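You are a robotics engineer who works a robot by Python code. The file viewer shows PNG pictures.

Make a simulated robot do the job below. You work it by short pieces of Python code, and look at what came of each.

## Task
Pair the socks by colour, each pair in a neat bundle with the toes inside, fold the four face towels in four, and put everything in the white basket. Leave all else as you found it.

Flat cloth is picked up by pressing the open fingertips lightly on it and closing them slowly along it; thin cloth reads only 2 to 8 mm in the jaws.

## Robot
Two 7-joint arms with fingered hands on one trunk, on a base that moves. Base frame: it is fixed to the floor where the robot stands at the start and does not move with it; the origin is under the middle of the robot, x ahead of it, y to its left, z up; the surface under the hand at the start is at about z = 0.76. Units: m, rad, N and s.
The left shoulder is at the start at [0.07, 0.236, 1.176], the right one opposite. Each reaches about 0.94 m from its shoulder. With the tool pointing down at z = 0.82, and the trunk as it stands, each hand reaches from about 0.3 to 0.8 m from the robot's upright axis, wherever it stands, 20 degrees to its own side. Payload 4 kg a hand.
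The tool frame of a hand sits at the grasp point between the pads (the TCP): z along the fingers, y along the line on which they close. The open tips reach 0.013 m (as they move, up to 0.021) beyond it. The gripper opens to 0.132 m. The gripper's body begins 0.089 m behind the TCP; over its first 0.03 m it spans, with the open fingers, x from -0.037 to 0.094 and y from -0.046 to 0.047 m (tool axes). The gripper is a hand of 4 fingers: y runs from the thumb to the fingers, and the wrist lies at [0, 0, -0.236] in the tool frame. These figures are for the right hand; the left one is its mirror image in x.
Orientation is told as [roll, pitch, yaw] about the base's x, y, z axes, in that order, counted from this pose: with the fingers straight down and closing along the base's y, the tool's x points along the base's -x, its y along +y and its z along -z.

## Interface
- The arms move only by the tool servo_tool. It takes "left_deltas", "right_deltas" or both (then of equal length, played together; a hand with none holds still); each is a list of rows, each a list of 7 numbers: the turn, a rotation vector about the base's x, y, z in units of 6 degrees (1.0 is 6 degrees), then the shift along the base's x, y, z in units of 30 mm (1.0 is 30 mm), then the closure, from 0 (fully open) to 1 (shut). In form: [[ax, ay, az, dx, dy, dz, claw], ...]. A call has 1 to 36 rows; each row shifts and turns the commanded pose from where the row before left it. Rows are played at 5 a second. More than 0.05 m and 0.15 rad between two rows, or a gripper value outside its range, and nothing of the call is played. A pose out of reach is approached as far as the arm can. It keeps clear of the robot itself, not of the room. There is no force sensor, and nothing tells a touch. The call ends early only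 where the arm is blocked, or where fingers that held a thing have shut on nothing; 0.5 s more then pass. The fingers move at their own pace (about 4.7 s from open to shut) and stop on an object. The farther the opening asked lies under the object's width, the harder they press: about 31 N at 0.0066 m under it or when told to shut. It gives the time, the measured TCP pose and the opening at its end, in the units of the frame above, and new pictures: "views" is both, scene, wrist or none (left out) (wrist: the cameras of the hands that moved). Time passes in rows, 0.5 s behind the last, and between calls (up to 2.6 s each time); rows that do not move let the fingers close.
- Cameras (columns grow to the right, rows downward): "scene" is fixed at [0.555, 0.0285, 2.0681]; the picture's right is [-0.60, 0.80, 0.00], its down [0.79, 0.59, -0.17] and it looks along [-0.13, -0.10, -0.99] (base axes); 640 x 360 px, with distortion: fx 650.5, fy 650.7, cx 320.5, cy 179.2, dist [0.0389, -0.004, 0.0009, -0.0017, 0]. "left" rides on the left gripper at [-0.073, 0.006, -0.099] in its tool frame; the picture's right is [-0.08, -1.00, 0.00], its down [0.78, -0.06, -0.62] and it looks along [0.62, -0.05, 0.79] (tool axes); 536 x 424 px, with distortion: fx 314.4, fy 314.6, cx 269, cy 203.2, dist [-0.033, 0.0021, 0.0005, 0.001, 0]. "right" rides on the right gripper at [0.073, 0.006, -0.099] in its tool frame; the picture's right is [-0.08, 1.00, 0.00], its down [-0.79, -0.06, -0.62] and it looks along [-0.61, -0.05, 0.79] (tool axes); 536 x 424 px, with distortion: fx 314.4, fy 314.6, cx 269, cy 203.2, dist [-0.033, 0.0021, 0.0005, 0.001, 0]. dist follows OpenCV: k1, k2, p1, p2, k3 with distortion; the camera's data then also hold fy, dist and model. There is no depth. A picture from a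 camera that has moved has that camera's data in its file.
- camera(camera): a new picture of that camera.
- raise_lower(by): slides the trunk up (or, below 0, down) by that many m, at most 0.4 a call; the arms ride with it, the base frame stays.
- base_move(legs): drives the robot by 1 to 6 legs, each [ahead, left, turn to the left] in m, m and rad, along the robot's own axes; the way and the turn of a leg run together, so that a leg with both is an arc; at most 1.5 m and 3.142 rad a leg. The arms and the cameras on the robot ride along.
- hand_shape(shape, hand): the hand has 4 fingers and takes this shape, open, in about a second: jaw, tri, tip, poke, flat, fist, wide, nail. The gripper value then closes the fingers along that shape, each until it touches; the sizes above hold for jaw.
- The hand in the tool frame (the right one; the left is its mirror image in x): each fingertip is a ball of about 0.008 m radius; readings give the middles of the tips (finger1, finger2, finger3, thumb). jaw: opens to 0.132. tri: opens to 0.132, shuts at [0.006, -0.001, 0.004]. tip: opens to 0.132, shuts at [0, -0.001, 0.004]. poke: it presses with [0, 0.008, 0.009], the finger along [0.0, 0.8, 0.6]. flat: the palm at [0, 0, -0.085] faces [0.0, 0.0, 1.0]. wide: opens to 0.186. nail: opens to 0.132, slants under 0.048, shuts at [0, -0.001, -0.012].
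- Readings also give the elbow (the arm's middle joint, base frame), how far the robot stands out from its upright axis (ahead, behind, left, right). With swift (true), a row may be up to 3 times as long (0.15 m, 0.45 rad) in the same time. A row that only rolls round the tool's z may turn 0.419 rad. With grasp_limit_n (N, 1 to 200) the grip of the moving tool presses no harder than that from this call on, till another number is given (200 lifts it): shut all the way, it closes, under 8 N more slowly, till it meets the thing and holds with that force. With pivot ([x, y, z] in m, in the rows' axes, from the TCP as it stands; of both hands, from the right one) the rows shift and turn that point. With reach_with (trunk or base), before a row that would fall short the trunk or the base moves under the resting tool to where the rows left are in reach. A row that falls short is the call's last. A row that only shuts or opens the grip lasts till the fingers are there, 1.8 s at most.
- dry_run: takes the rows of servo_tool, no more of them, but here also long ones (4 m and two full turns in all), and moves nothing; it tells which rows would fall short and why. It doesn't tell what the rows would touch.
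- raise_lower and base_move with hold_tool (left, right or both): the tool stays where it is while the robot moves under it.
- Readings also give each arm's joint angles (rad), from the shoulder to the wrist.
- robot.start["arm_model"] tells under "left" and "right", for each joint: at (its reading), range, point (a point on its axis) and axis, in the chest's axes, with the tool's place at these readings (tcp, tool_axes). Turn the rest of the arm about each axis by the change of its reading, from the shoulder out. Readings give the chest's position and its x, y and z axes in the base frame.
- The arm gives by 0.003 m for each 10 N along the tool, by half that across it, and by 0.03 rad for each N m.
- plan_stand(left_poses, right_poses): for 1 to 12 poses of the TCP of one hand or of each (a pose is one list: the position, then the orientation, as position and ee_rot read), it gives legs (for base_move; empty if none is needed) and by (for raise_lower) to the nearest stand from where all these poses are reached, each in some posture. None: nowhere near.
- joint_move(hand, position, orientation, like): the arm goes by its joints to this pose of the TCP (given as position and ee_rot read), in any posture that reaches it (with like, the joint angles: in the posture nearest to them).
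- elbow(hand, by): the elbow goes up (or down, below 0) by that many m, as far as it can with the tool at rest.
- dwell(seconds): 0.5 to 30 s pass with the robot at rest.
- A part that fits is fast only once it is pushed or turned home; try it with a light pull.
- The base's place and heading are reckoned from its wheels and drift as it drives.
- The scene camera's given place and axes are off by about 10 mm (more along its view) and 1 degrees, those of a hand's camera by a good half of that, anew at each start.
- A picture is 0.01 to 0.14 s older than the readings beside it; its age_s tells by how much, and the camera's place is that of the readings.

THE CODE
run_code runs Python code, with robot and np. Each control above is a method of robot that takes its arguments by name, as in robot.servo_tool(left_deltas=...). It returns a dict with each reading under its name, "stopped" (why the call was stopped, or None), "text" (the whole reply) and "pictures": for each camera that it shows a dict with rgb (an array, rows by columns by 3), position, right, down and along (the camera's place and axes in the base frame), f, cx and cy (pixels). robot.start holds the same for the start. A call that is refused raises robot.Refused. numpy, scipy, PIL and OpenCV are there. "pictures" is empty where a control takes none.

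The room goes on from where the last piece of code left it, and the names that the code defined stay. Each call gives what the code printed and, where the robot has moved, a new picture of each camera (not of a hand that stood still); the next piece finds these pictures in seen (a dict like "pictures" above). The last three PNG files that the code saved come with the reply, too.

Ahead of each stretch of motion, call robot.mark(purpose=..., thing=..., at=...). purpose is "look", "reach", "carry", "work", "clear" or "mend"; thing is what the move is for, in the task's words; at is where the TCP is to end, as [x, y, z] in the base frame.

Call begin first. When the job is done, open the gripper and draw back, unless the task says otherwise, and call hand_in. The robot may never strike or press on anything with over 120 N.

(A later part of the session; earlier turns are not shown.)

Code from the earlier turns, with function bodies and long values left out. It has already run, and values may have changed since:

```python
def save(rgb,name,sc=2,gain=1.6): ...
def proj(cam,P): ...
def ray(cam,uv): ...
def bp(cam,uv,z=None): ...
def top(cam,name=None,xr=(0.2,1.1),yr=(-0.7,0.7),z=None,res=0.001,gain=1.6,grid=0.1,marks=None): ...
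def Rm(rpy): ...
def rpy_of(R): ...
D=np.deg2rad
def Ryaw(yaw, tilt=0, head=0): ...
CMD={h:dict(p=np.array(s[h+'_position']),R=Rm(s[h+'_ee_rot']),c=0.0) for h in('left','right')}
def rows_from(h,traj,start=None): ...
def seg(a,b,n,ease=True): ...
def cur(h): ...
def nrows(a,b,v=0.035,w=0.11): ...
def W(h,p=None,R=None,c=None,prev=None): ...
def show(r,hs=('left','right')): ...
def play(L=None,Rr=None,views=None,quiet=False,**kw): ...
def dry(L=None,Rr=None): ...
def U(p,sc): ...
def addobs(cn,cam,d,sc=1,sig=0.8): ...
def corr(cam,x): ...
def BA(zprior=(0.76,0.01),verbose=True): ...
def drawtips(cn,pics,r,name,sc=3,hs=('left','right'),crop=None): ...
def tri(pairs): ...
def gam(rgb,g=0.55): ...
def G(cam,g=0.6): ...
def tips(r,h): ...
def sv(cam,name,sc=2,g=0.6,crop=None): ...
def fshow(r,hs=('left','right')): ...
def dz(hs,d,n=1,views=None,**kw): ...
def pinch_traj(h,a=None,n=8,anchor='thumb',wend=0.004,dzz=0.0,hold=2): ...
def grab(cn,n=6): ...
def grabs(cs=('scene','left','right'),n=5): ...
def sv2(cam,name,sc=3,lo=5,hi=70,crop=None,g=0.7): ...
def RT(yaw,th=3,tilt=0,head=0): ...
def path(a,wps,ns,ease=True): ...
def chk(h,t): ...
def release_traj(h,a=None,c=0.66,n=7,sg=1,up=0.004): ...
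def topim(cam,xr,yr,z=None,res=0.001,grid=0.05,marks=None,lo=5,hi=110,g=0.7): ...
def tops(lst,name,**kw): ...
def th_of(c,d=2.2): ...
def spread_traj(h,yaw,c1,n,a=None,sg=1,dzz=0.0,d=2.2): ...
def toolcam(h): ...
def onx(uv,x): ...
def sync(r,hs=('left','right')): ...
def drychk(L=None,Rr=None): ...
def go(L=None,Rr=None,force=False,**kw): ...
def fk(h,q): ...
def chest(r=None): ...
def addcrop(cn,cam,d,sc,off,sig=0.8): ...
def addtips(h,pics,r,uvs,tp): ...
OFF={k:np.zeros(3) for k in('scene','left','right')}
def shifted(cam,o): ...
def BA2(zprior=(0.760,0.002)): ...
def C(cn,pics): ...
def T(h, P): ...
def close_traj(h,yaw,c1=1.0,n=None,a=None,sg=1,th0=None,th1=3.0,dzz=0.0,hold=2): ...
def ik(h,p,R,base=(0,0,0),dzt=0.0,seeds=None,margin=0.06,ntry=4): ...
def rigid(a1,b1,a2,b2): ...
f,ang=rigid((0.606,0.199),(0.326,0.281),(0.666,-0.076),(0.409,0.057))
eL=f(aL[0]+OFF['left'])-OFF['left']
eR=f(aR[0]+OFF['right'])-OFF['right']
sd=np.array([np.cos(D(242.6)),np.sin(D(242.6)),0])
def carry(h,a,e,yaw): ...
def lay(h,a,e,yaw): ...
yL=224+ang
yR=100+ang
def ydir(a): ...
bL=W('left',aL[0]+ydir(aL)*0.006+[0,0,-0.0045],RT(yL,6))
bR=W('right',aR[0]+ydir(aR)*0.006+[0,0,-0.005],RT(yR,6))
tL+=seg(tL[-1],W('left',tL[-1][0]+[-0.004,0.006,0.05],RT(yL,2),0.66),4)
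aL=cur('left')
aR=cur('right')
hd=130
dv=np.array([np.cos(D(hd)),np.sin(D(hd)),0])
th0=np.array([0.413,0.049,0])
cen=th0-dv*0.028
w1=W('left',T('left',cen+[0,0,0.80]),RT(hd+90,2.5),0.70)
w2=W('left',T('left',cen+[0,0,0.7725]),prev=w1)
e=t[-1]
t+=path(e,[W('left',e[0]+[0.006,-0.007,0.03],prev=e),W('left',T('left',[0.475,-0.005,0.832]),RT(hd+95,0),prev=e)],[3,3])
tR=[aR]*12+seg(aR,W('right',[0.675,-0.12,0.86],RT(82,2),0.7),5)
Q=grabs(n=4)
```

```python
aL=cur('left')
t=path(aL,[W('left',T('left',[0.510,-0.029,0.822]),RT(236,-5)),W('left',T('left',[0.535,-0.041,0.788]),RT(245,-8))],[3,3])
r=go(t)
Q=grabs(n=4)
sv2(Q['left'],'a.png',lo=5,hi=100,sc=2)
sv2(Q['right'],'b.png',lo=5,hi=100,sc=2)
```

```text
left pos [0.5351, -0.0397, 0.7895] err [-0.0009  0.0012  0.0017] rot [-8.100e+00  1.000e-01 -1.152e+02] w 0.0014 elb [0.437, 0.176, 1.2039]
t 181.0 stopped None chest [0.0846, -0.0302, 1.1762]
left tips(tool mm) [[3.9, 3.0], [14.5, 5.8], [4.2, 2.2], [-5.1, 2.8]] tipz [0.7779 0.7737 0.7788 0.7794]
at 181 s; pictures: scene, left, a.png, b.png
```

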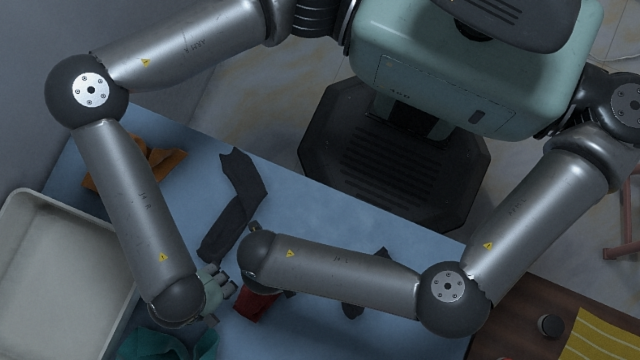

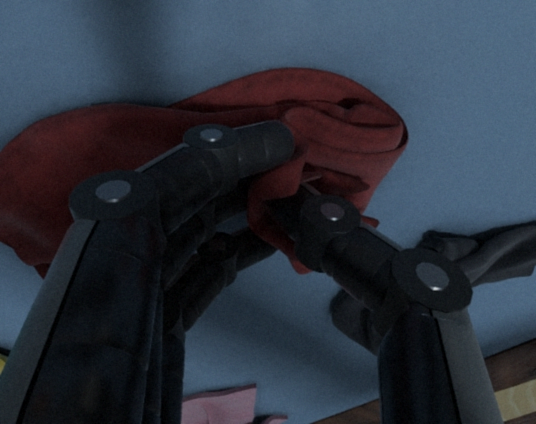

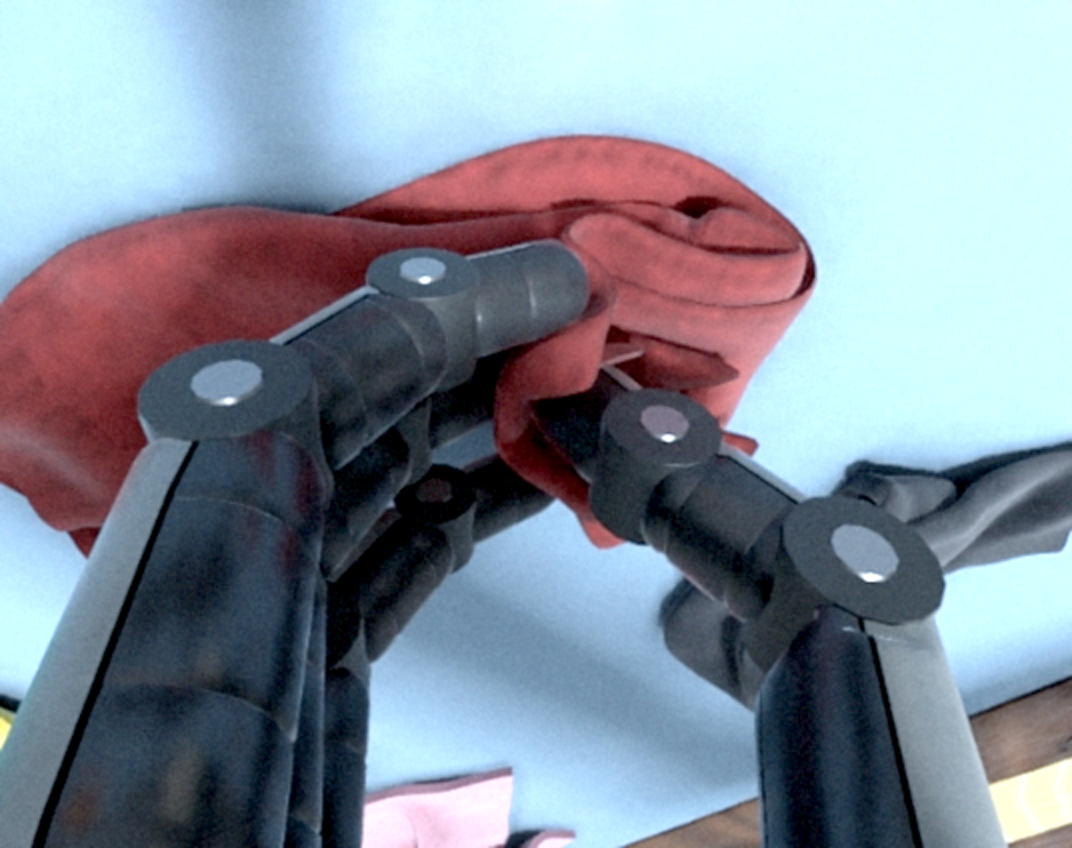

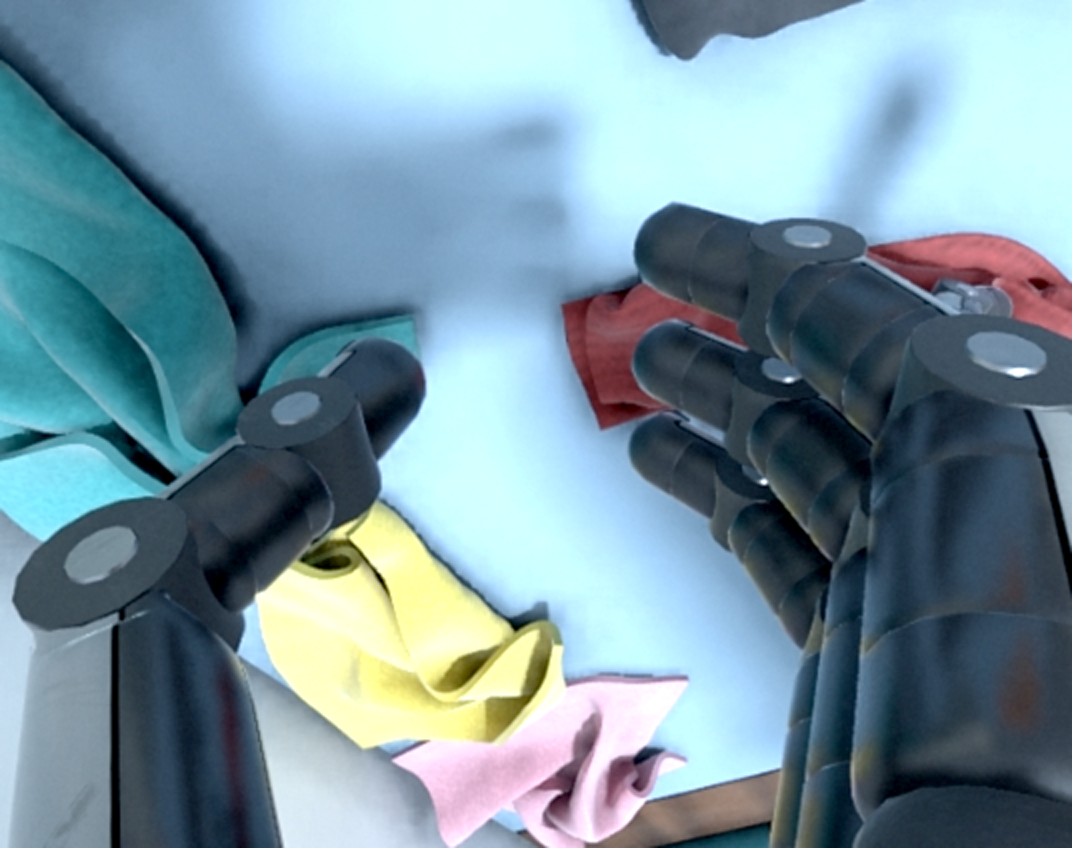

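```python
aL=cur('left')
b=W('left',aL[0]+[0,0,0.003],RT(245,0),0.72)
t=seg(aL,b,6,ease=False)+seg(b,W('left',b[0]+[-0.01,0.005,0.05],RT(245,0),0.6),4)
robot.mark(purpose='clear',thing='toes of the red socks',at=t[-1][0].tolist())
r=go(t)
Q=grabs(('left',),n=4)
sv2(Q['left'],'a.png',lo=5,hi=100,sc=3,crop=(60,0,480,300))
```

```text
left pos [0.5251, -0.0355, 0.8428] err [-0.0009  0.0004  0.002 ] rot [-2.000e-01 -1.000e-01 -1.149e+02] w 0.0513 elb [0.434, 0.2239, 1.2408]
t 183.8 stopped None chest [0.0844, -0.03, 1.1749]
left tips(tool mm) [[34.7, 4.7], [33.9, 6.1], [33.2, 5.0], [-35.4, 3.8]] tipz [0.83   0.8286 0.8296 0.8311]
at 184 s; pictures: scene, left, a.png
```

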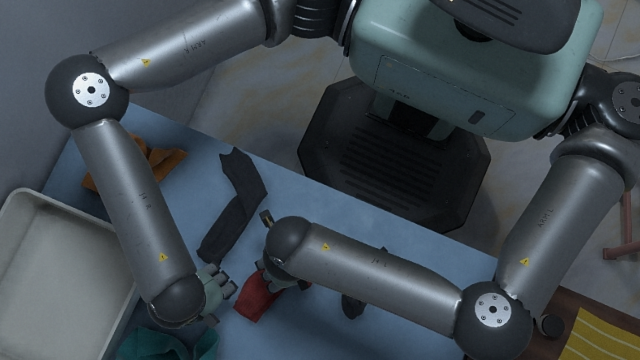

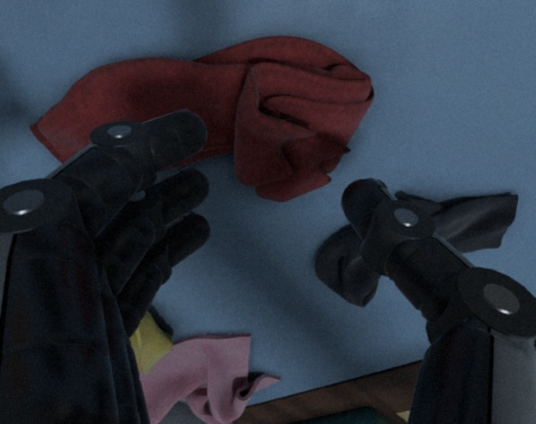

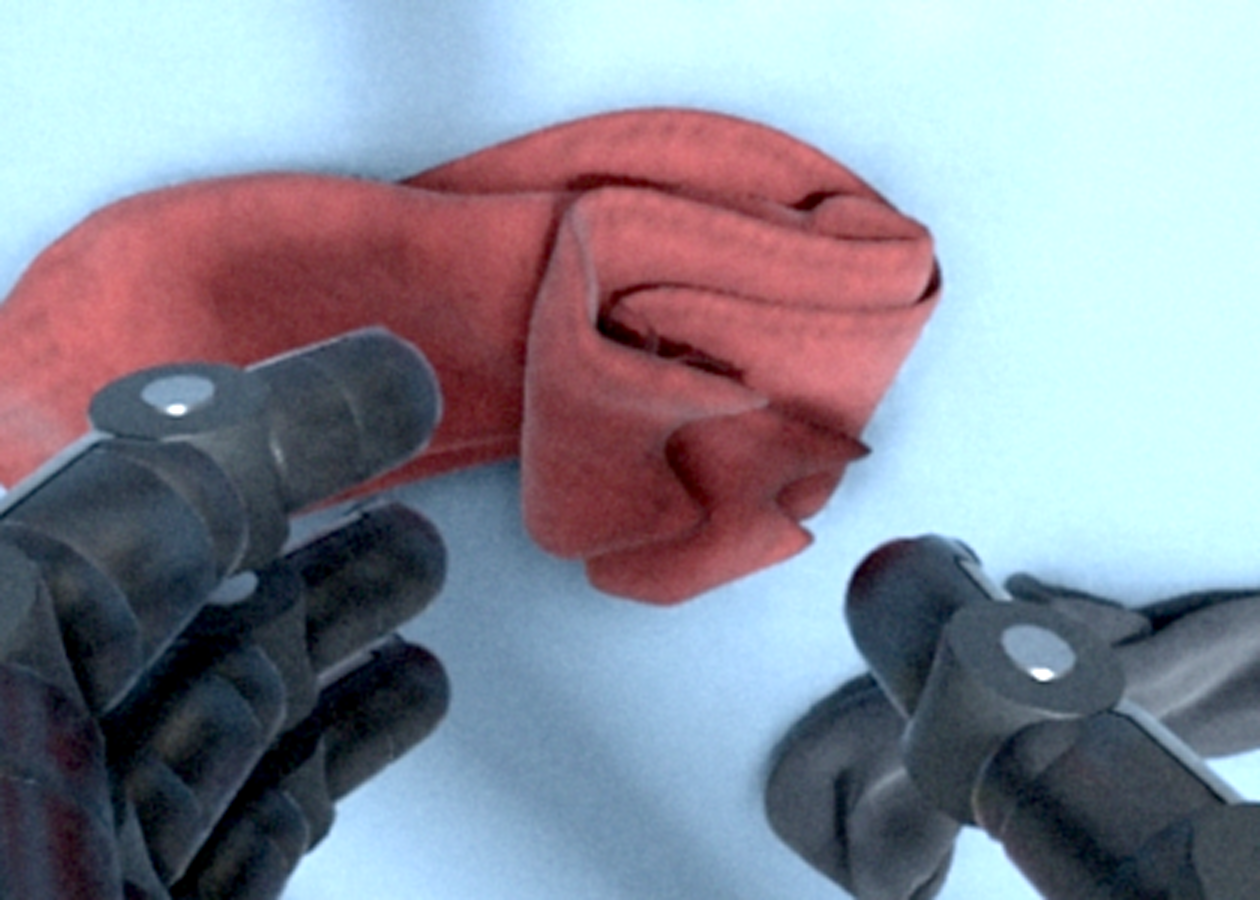

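```python
print(CMD, OFF)
Q=grabs(('scene','left','right'),3)
from PIL import Image
Image.fromarray(np.clip(Q['scene']['rgb'],0,255).astype(np.uint8)).resize((1280,720)).save('s.png')
Image.fromarray(np.clip(Q['right']['rgb'],0,255).astype(np.uint8)).resize((1072,848)).save('r.png')
Image.fromarray(np.clip(Q['left']['rgb'],0,255).astype(np.uint8)).resize((1072,848)).save('l.png')
```

```text
{'left': {'p': array([ 0.52603921, -0.03593146,  0.84083448]), 'R': array([[ 0.42261826,  0.90630779,  0.        ],
       [ 0.90630779, -0.42261826,  0.        ],
       [ 0.        ,  0.        , -1.        ]]), 'c': 0.6}, 'right': {'p': array([ 0.675, -0.12 ,  0.86 ]), 'R': array([[-1.39173101e-01, -9.89664824e-01, -3.45598572e-02],
       [-9.90268069e-01,  1.39088320e-01,  4.85707118e-03],
       [-3.46944695e-18,  3.48994967e-02, -9.99390827e-01]]), 'c': 0.7}} {'scene': array([0., 0., 0.]), 'left': array([-0.00033921, -0.00036854,  0.00016552]), 'right': array([-0.00502712, -0.00577806, -0.00035268])}
at 184 s; pictures: s.png, r.png, l.png
```

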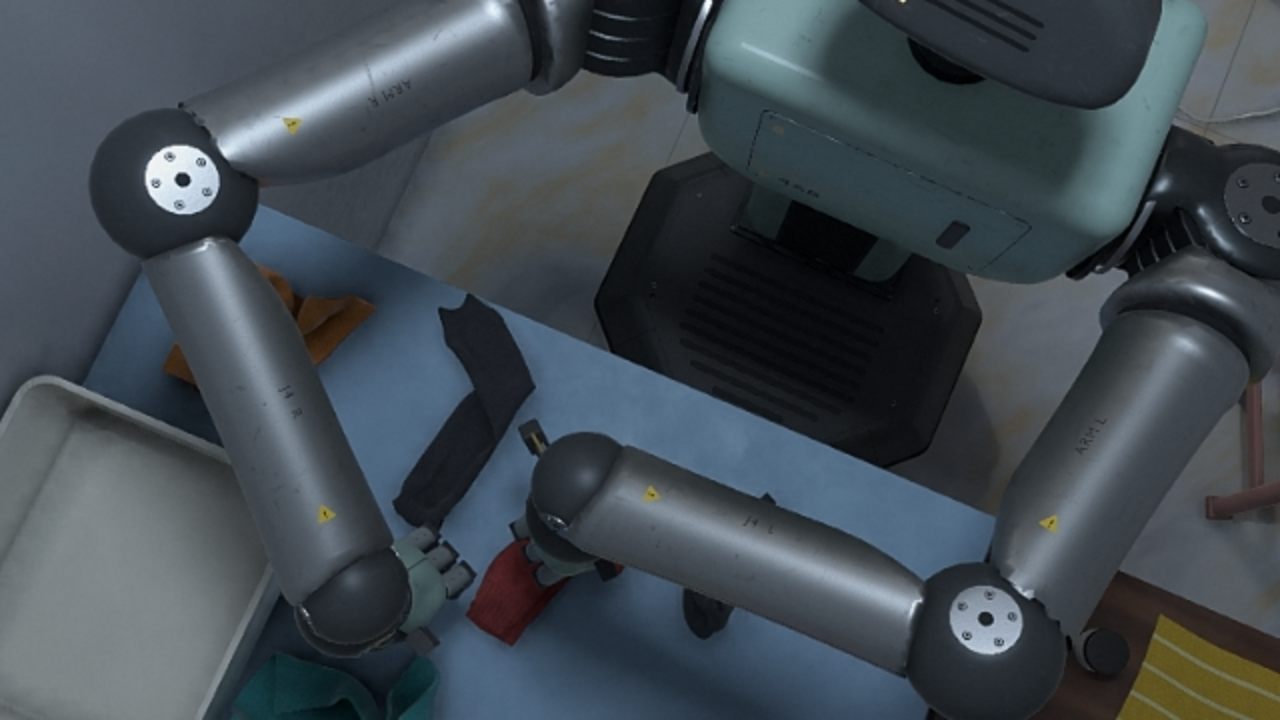

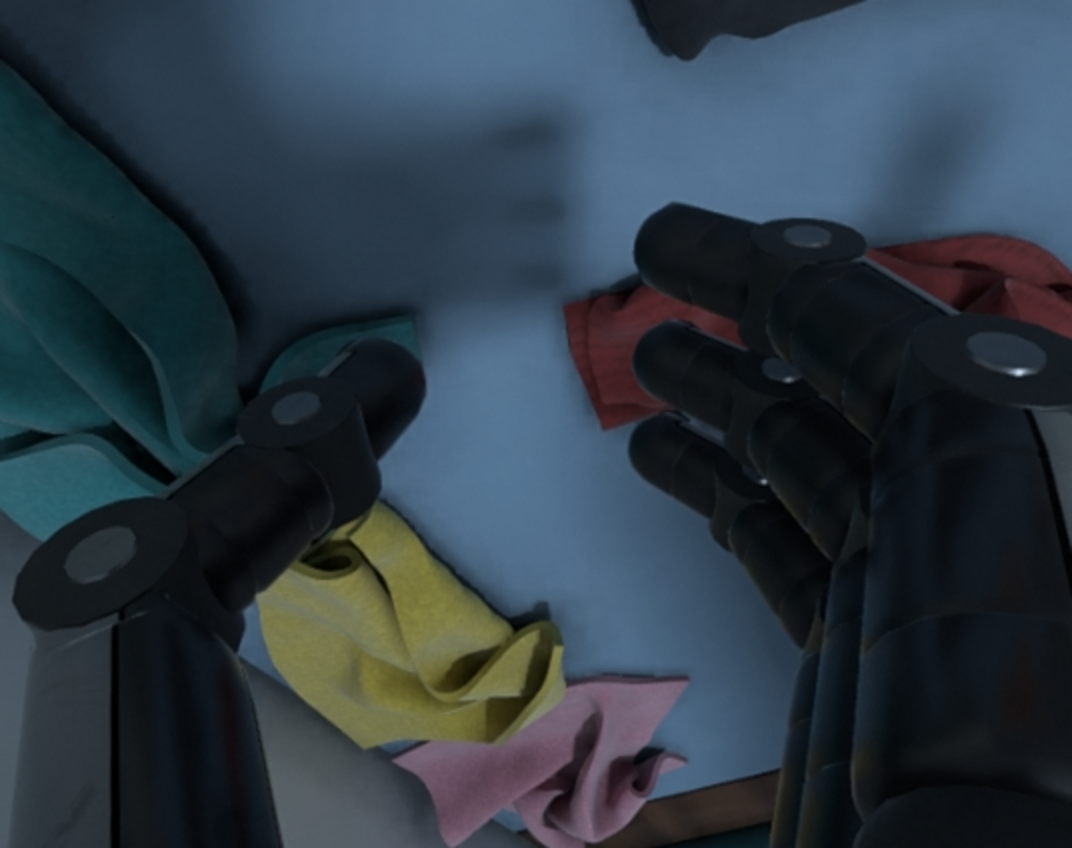

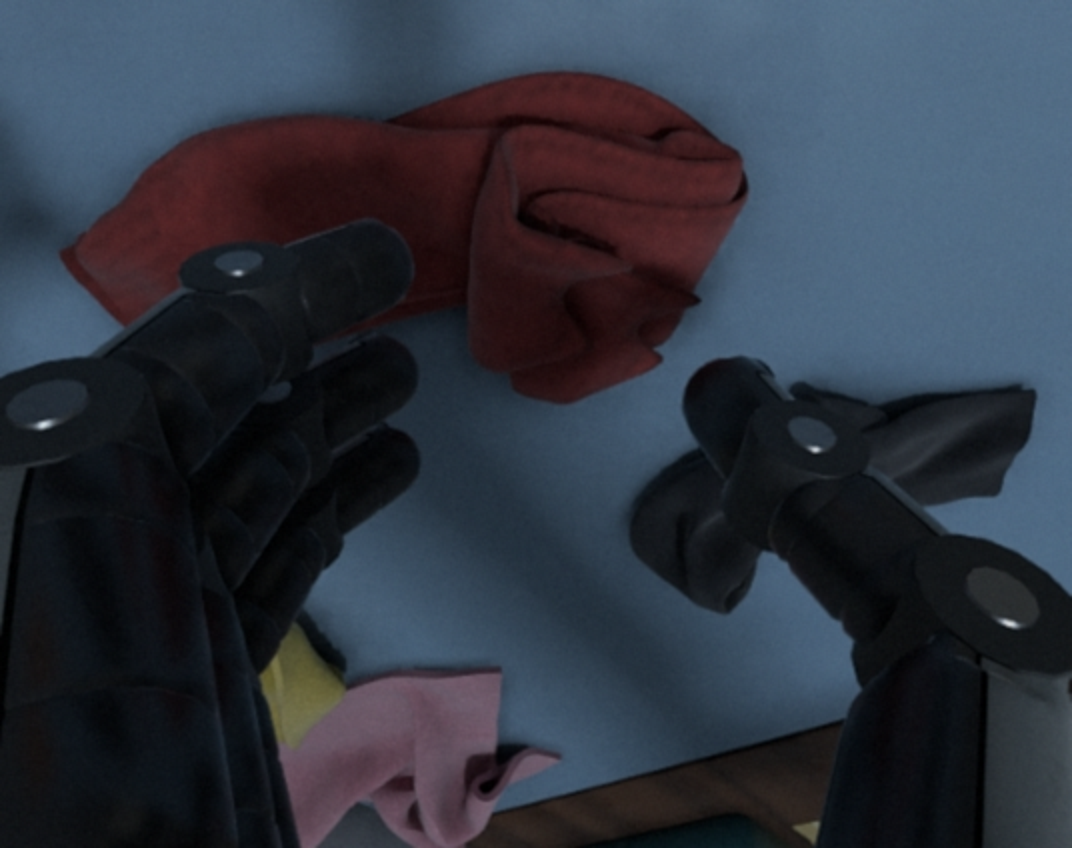

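```python
tops((('scene',Q),('right',Q),('left',Q)),'t.png',xr=(0.42,0.72),yr=(-0.14,0.08),res=0.0005,z=0.768)
```

```text
at 184 s; pictures: t.png
```

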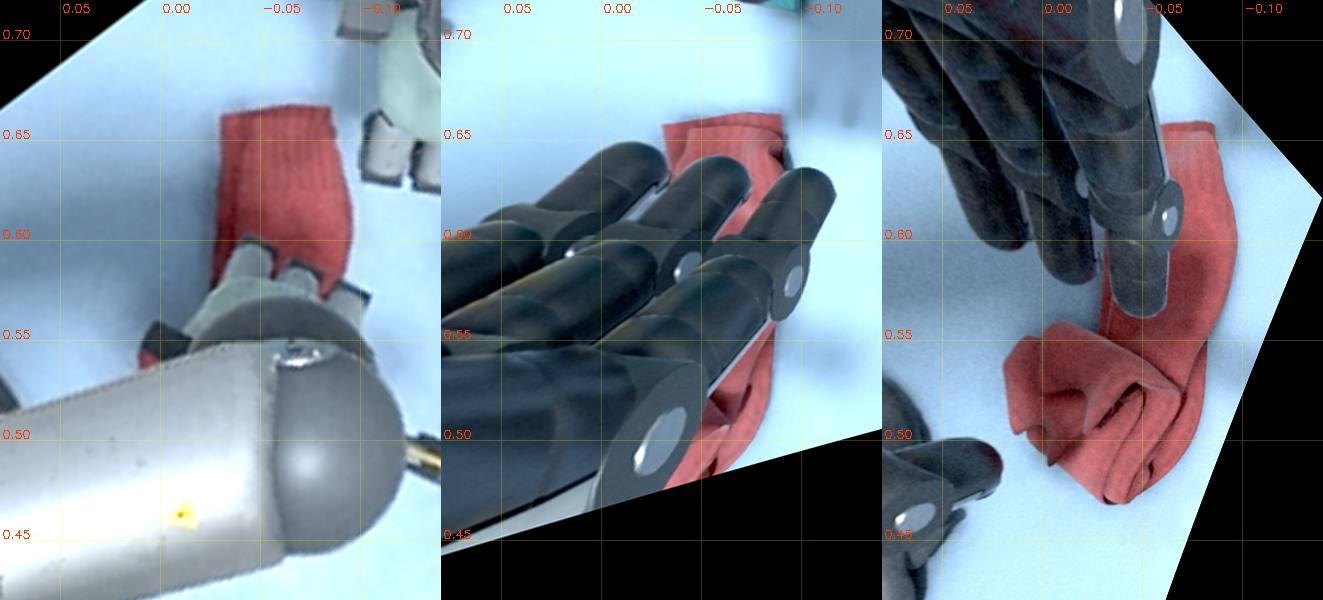

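```python
robot.mark(purpose='reach',thing='cuffs of the red socks',at=[0.625,-0.058,0.772])
a=cur('left'); 
L=path(a,[W('left',(0.50,0.05,0.875),RT(248,1),0.66),W('left',(0.44,0.19,0.885),RT(255,3),0.74)],[4,6])
pre=T('right',(0.620,-0.063,0.795))
b=cur('right')
Rr=[b]*3+path(b,[W('right',pre,RT(88,3),0.72)],[7])
r=go(L,Rr)
Q=grabs(('scene','left','right'),3)
sv2(Q['right'],'r.png',2,5,130); sv2(Q['scene'],'s.png',4,5,130,crop=(190,190,400,350))
tops((('scene',Q),('right',Q)),'t.png',xr=(0.42,0.72),yr=(-0.14,0.08),res=0.0005,z=0.766,marks=tips(r,'right')+OFF['right'])
```

```text
left pos [0.4392, 0.1918, 0.8866] err [-0.0008  0.0018  0.0016] rot [ 2.800e+00 -1.000e-01 -1.051e+02] w 0.0354 elb [0.3262, 0.45, 1.2861]
right pos [0.6244, -0.057, 0.798] err [-0.0013  0.0005  0.0026] rot [ 3.  -0.1 87.8] w 0.0388 elb [0.5421, -0.299, 1.2353]
t 186.4 stopped None chest [0.0839, -0.0285, 1.1756]
left tips(tool mm) [[25.9, 5.2], [25.1, 5.1], [25.2, 4.9], [-25.5, 3.0]] tipz [0.8747 0.8747 0.8749 0.8744]
right tips(tool mm) [[26.5, 5.6], [26.6, 4.6], [27.3, 4.7], [-28.9, 2.8]] tipz [0.7858 0.7868 0.7867 0.7857]
at 186 s; pictures: scene, right, left, r.png, s.png, t.png
```

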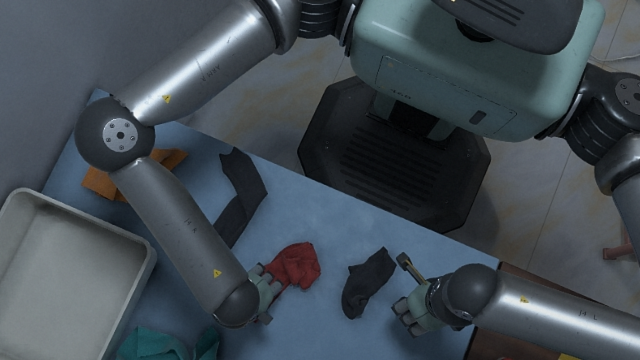

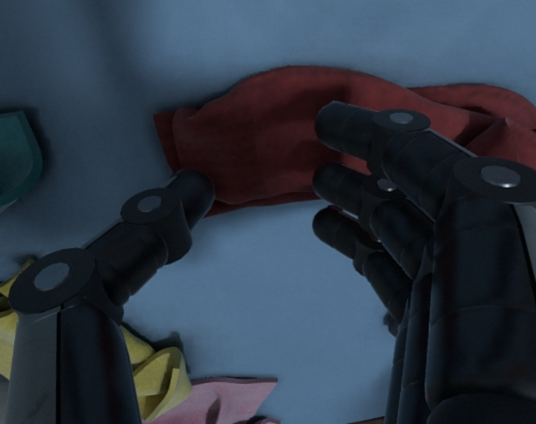

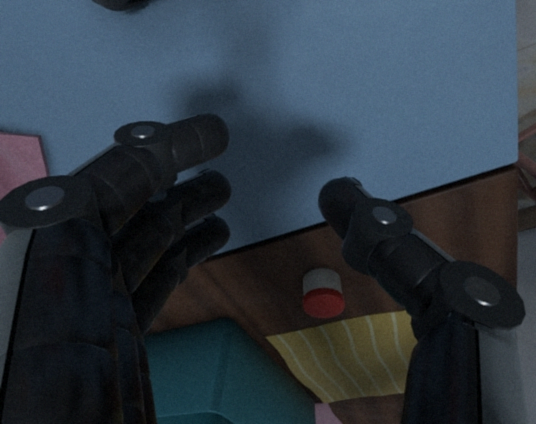

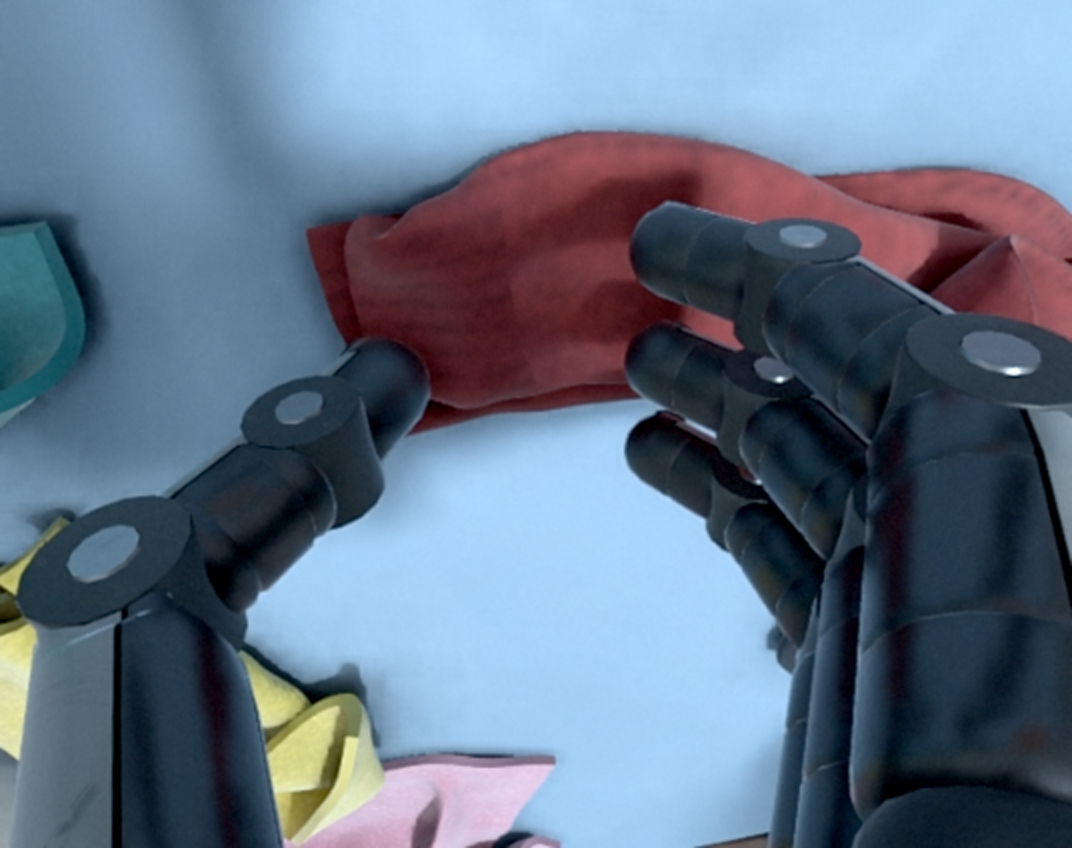

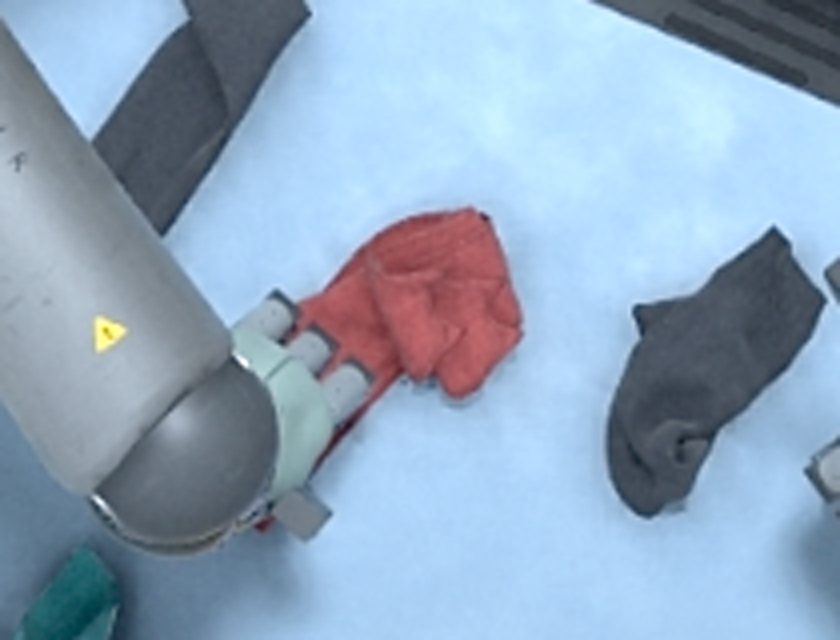

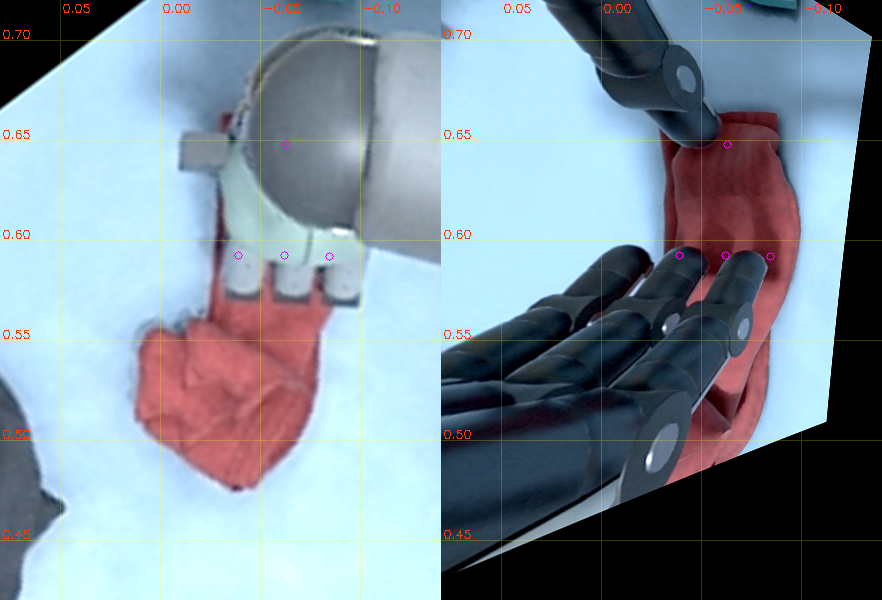

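```python
robot.mark(purpose='reach',thing='cuffs of the red socks',at=[0.625,-0.057,0.772])
b=cur('right'); p=b[0].copy(); p[2]=0.7715; p[0]+=0.001
t=seg(b,W('right',p,RT(88,3),0.72),4); t+=[t[-1]]
t+=close_traj('right',88,a=t[-1],n=7,sg=-0.6,th1=5,dzz=-0.001)
r=go(None,t,grasp_limit_n=12)
robot.mark(purpose='work',thing='fold the red cuffs over the toes',at=[0.50,0.005,0.80])
b=cur('right')
t=seg(b,W('right',b[0]+np.array([-0.018,0.004,0.045]),RT(84,5),1.0),4)
r=go(None,t)
Q=grabs(('scene','right'),3)
sv2(Q['right'],'r.png',2,5,130); sv2(Q['scene'],'s.png',4,5,130,crop=(190,190,400,350))
```

```text
right pos [0.616, -0.0556, 0.7744] err [-0.0012  0.0016  0.0039] rot [ 4.9 -0.3 87.9] w 0.0092 elb [0.5451, -0.2961, 1.2179]
t 189.7 stopped None chest [0.0835, -0.0282, 1.1756]
right tips(tool mm) [[8.8, 2.7], [11.6, 4.6], [7.8, 2.8], [-7.8, 1.5]] tipz [0.7644 0.7628 0.7644 0.7642]
right pos [0.5983, -0.0522, 0.8191] err [-0.0009  0.001   0.0036] rot [ 5.1 -0.2 83.9] w 0.0048 elb [0.5391, -0.3071, 1.2441]
t 191.3 stopped None chest [0.0836, -0.0283, 1.1752]
right tips(tool mm) [[5.4, 2.6], [12.5, 6.0], [3.8, 2.7], [-6.9, 0.8]] tipz [0.8089 0.8062 0.8088 0.8097]
at 191 s; pictures: scene, right, r.png, s.png
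```

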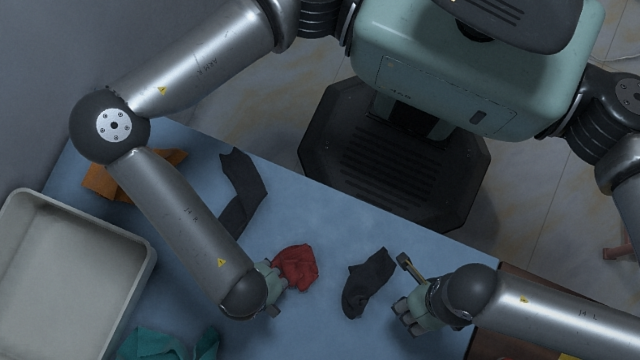

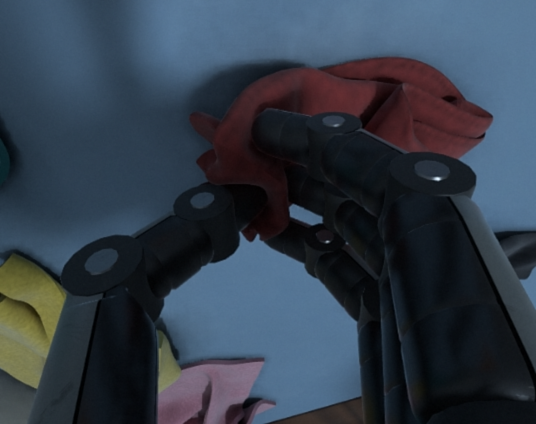

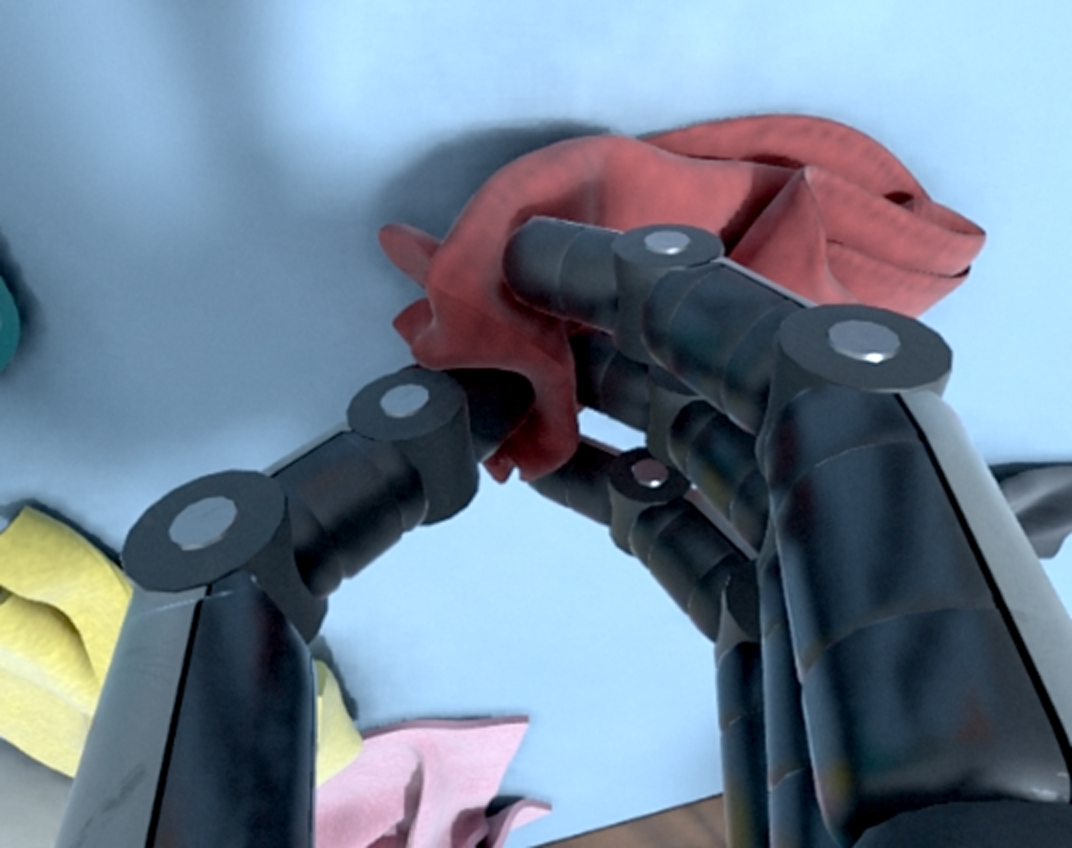

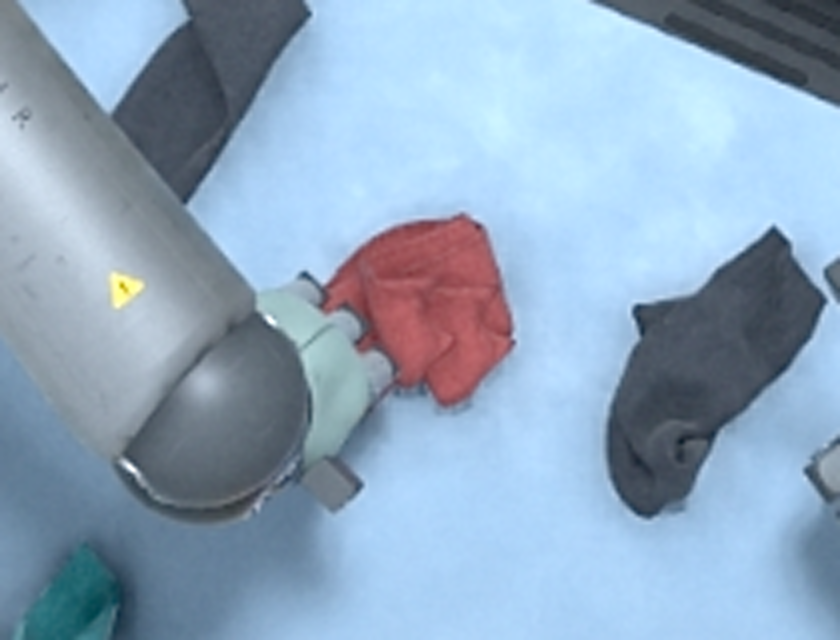

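```python
b=cur('right')
t=path(b,[W('right',T('right',(0.555,-0.036,0.832)),RT(72,2),1.0),W('right',T('right',(0.515,-0.008,0.818)),RT(60,-4),1.0),W('right',T('right',(0.500,0.003,0.802)),RT(56,-6),1.0)],[4,4,3])
r=go(None,t)
Q=grabs(('scene','right'),3)
sv2(Q['right'],'r.png',2,5,130); sv2(Q['scene'],'s.png',4,5,130,crop=(190,190,400,350))
tops((('scene',Q),('right',Q)),'t.png',xr=(0.42,0.66),yr=(-0.14,0.08),res=0.0005,z=0.775,marks=tips(r,'right')+OFF['right'])
```

```text
right pos [0.5046, 0.0099, 0.8055] err [-0.0011  0.0014  0.0031] rot [-6.   0.  55.9] w 0.0031 elb [0.547, -0.222, 1.231]
t 194.0 stopped None chest [0.0833, -0.0276, 1.1748]
right tips(tool mm) [[4.4, 3.6], [12.5, 6.0], [2.3, 2.5], [-6.9, 0.8]] tipz [0.7935 0.7902 0.7948 0.7974]
at 195 s; pictures: scene, right, r.png, s.png, t.png
```

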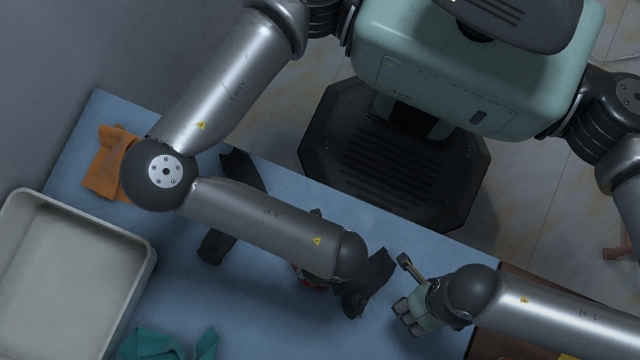

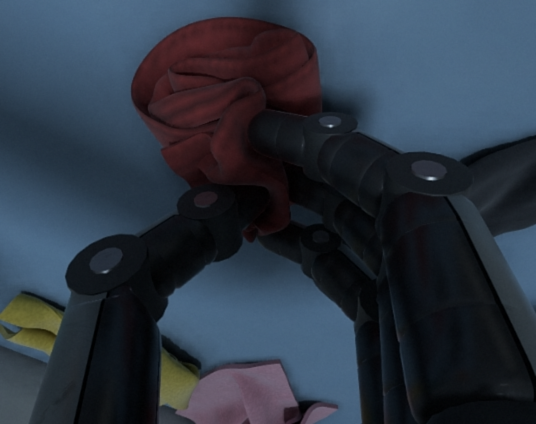

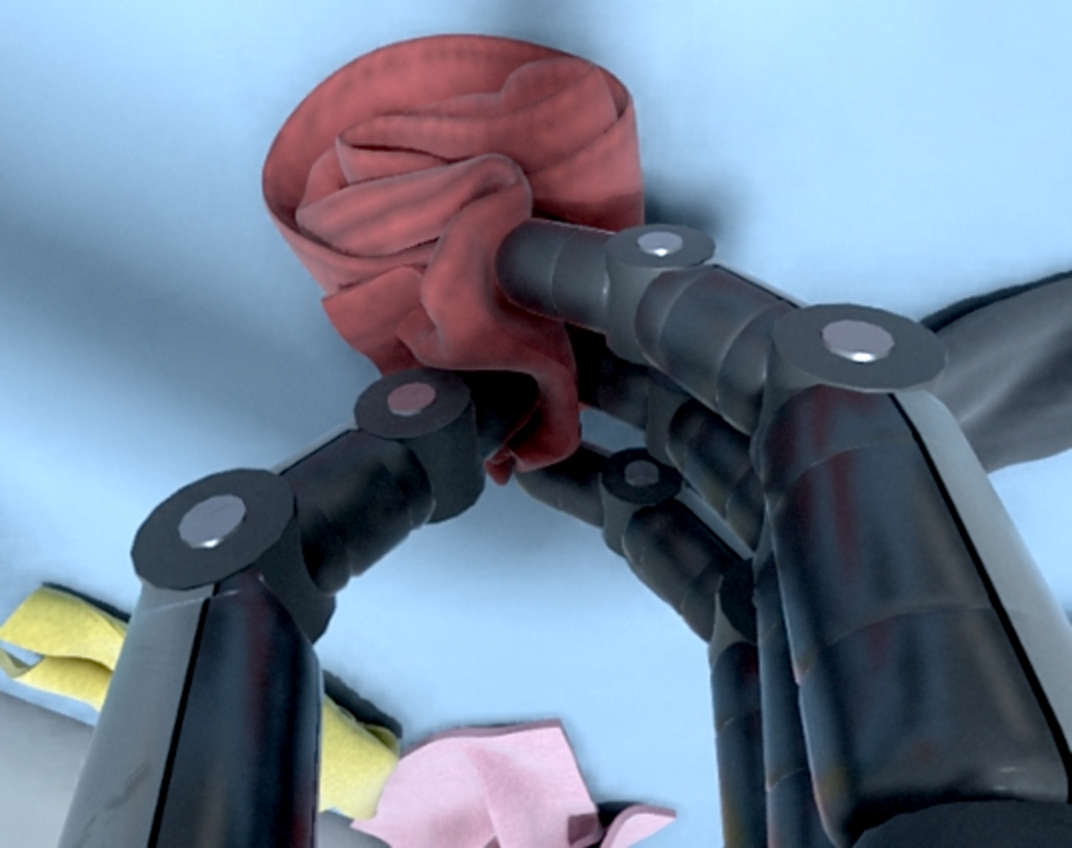

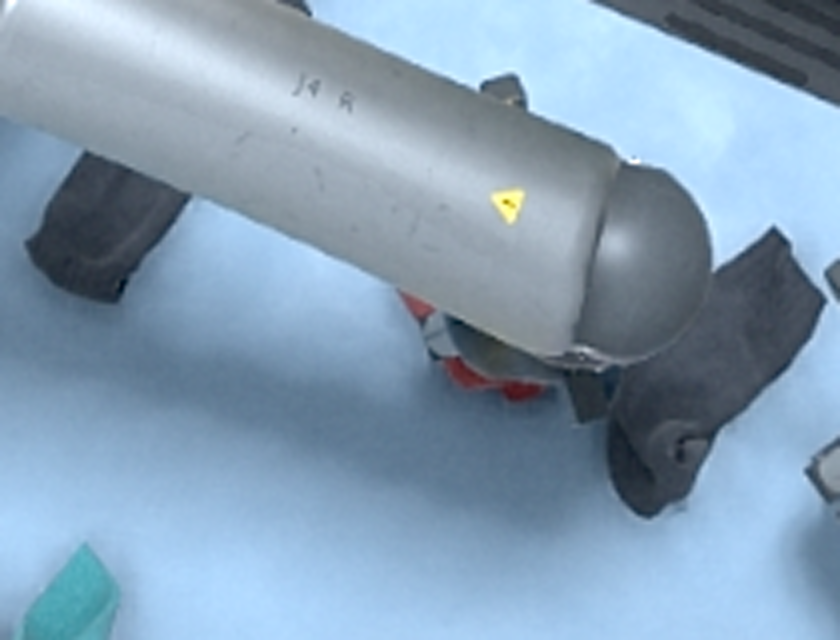

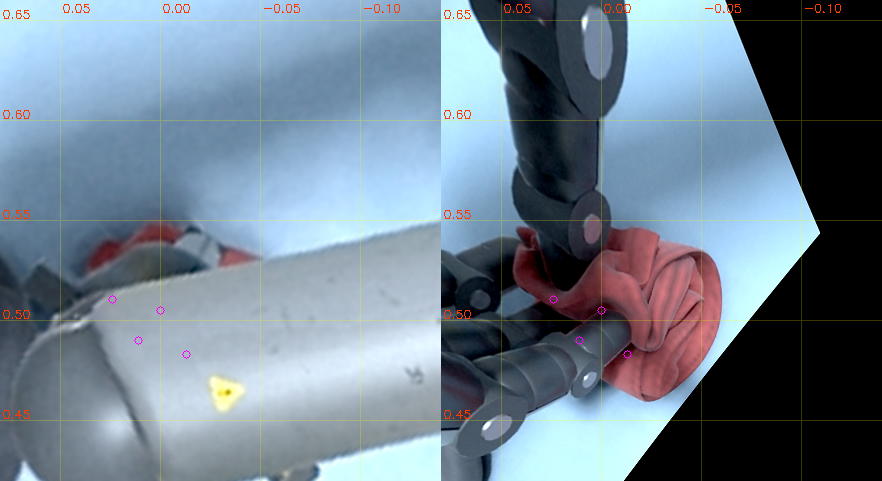

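```python
robot.mark(purpose='clear',thing='red sock bundle',at=[0.51,-0.01,0.85])
b=cur('right'); y=ydir(56) if False else np.array([np.cos(D(146)),np.sin(D(146)),0])
p1=b[0]+np.array([0,0,-0.007])+y*0.002
t=seg(b,W('right',p1,RT(56,-3),1.0),2)
# open: fingers go forward, the thumb follows a little
for i in range(1,7):
    c=1-0.3*i/6
    t.append((p1+y*(0.132*(1-c)/2+0.010*i/6),RT(56,-3+3*i/6),c))
e=t[-1]
t+=seg(e,W('right',e[0]+np.array([0.0,0,0.06])+y*0.004,RT(56,0),0.5),6)
r=go(None,t)
Q=grabs(('scene','right'),3)
sv2(Q['right'],'r.png',2,5,130)
tops((('scene',Q),('right',Q)),'t.png',xr=(0.42,0.60),yr=(-0.10,0.10),res=0.0004,z=0.78,marks=tips(r,'right')+OFF['right'])
```

```text
right pos [0.475, 0.03, 0.8589] err [-0.001   0.0015  0.0035] rot [ 0.1 -0.1 55.9] w 0.0626 elb [0.5401, -0.232, 1.2649]
t 198.3 stopped None chest [0.0833, -0.0277, 1.1751]
right tips(tool mm) [[39.4, 4.9], [40.0, 5.0], [40.0, 4.4], [-40.8, 2.7]] tipz [0.846  0.846  0.8466 0.8481]
at 198 s; pictures: scene, right, r.png, t.png
```

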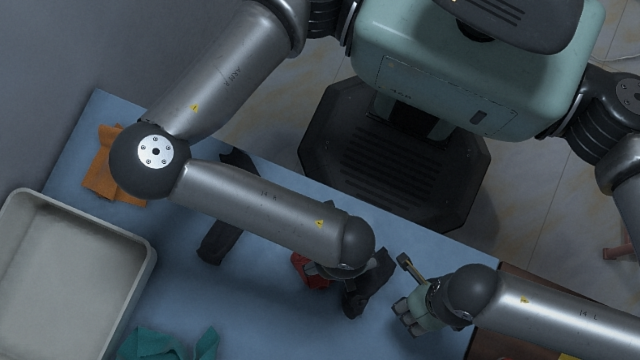

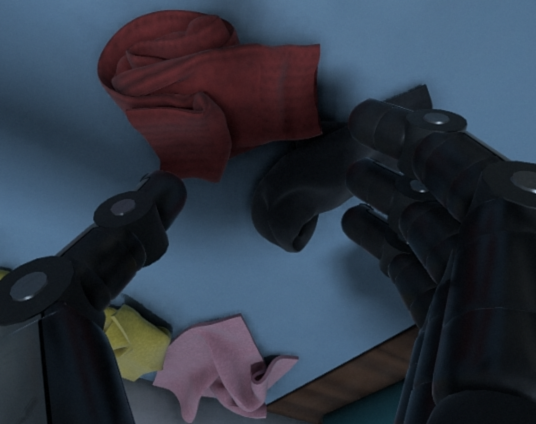

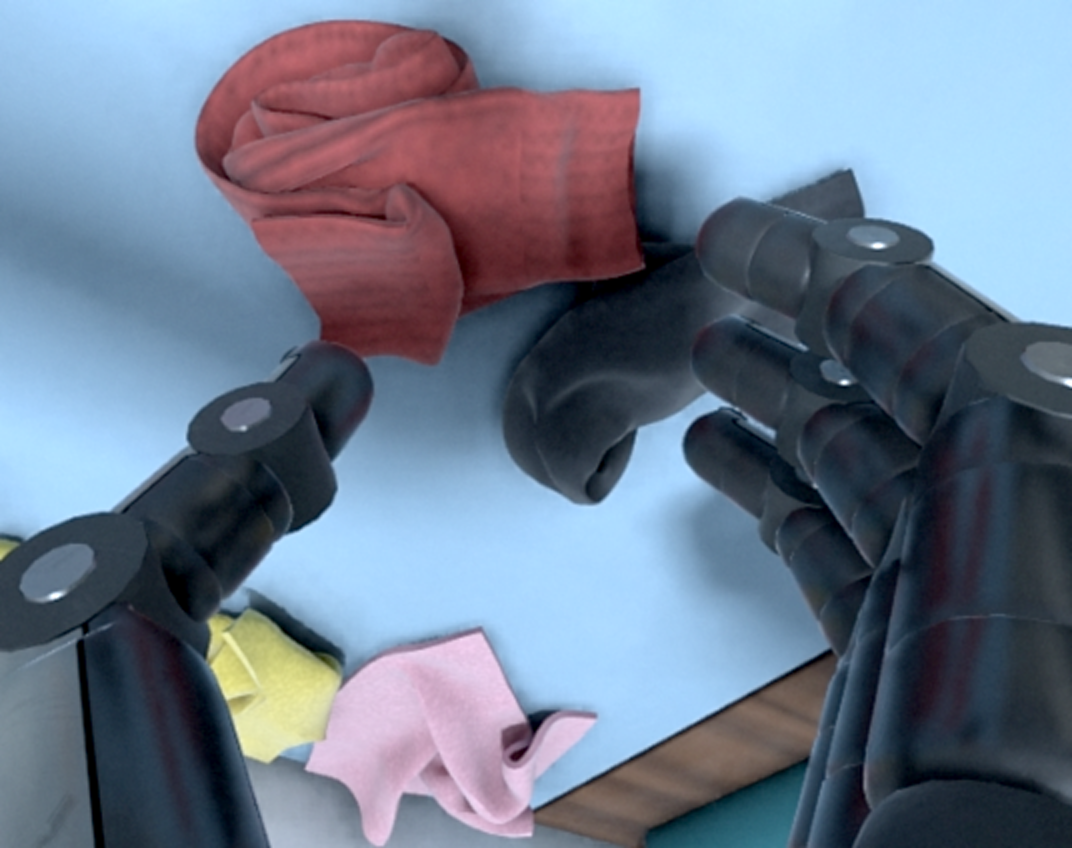

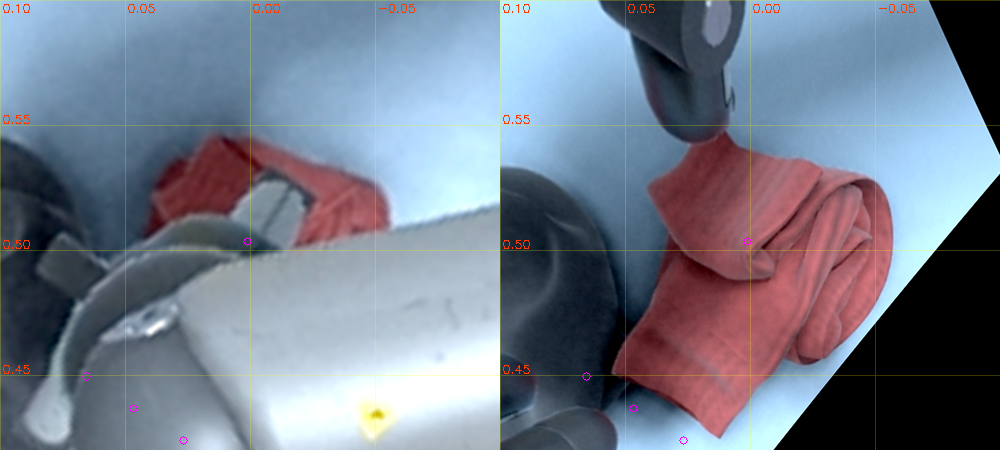

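```python
Qa=Q
robot.mark(purpose='reach',thing='turned-back cuff of the red bundle',at=[0.527,0.0,0.83])
b=cur('right')
t=seg(b,W('right',T('right',(0.524,-0.003,0.832)),RT(58,8),0.7),6)
r=go(None,t)
Q=grabs(('scene','right'),3)
sv2(Q['right'],'r.png',2,5,130)
tops((('scene',Q),('right',Q)),'t.png',xr=(0.42,0.60),yr=(-0.10,0.10),res=0.0004,z=0.79,marks=tips(r,'right')+OFF['right'])
```

```text
right pos [0.5292, 0.0041, 0.8355] err [-0.0005  0.0016  0.0031] rot [ 8.  -0.1 58. ] w 0.0422 elb [0.5431, -0.2899, 1.2388]
t 199.9 stopped None chest [0.0835, -0.028, 1.1751]
right tips(tool mm) [[28.0, 5.8], [28.4, 5.4], [28.6, 5.0], [-30.6, 3.0]] tipz [0.8256 0.8261 0.8266 0.8203]
at 200 s; pictures: scene, right, r.png, t.png
```

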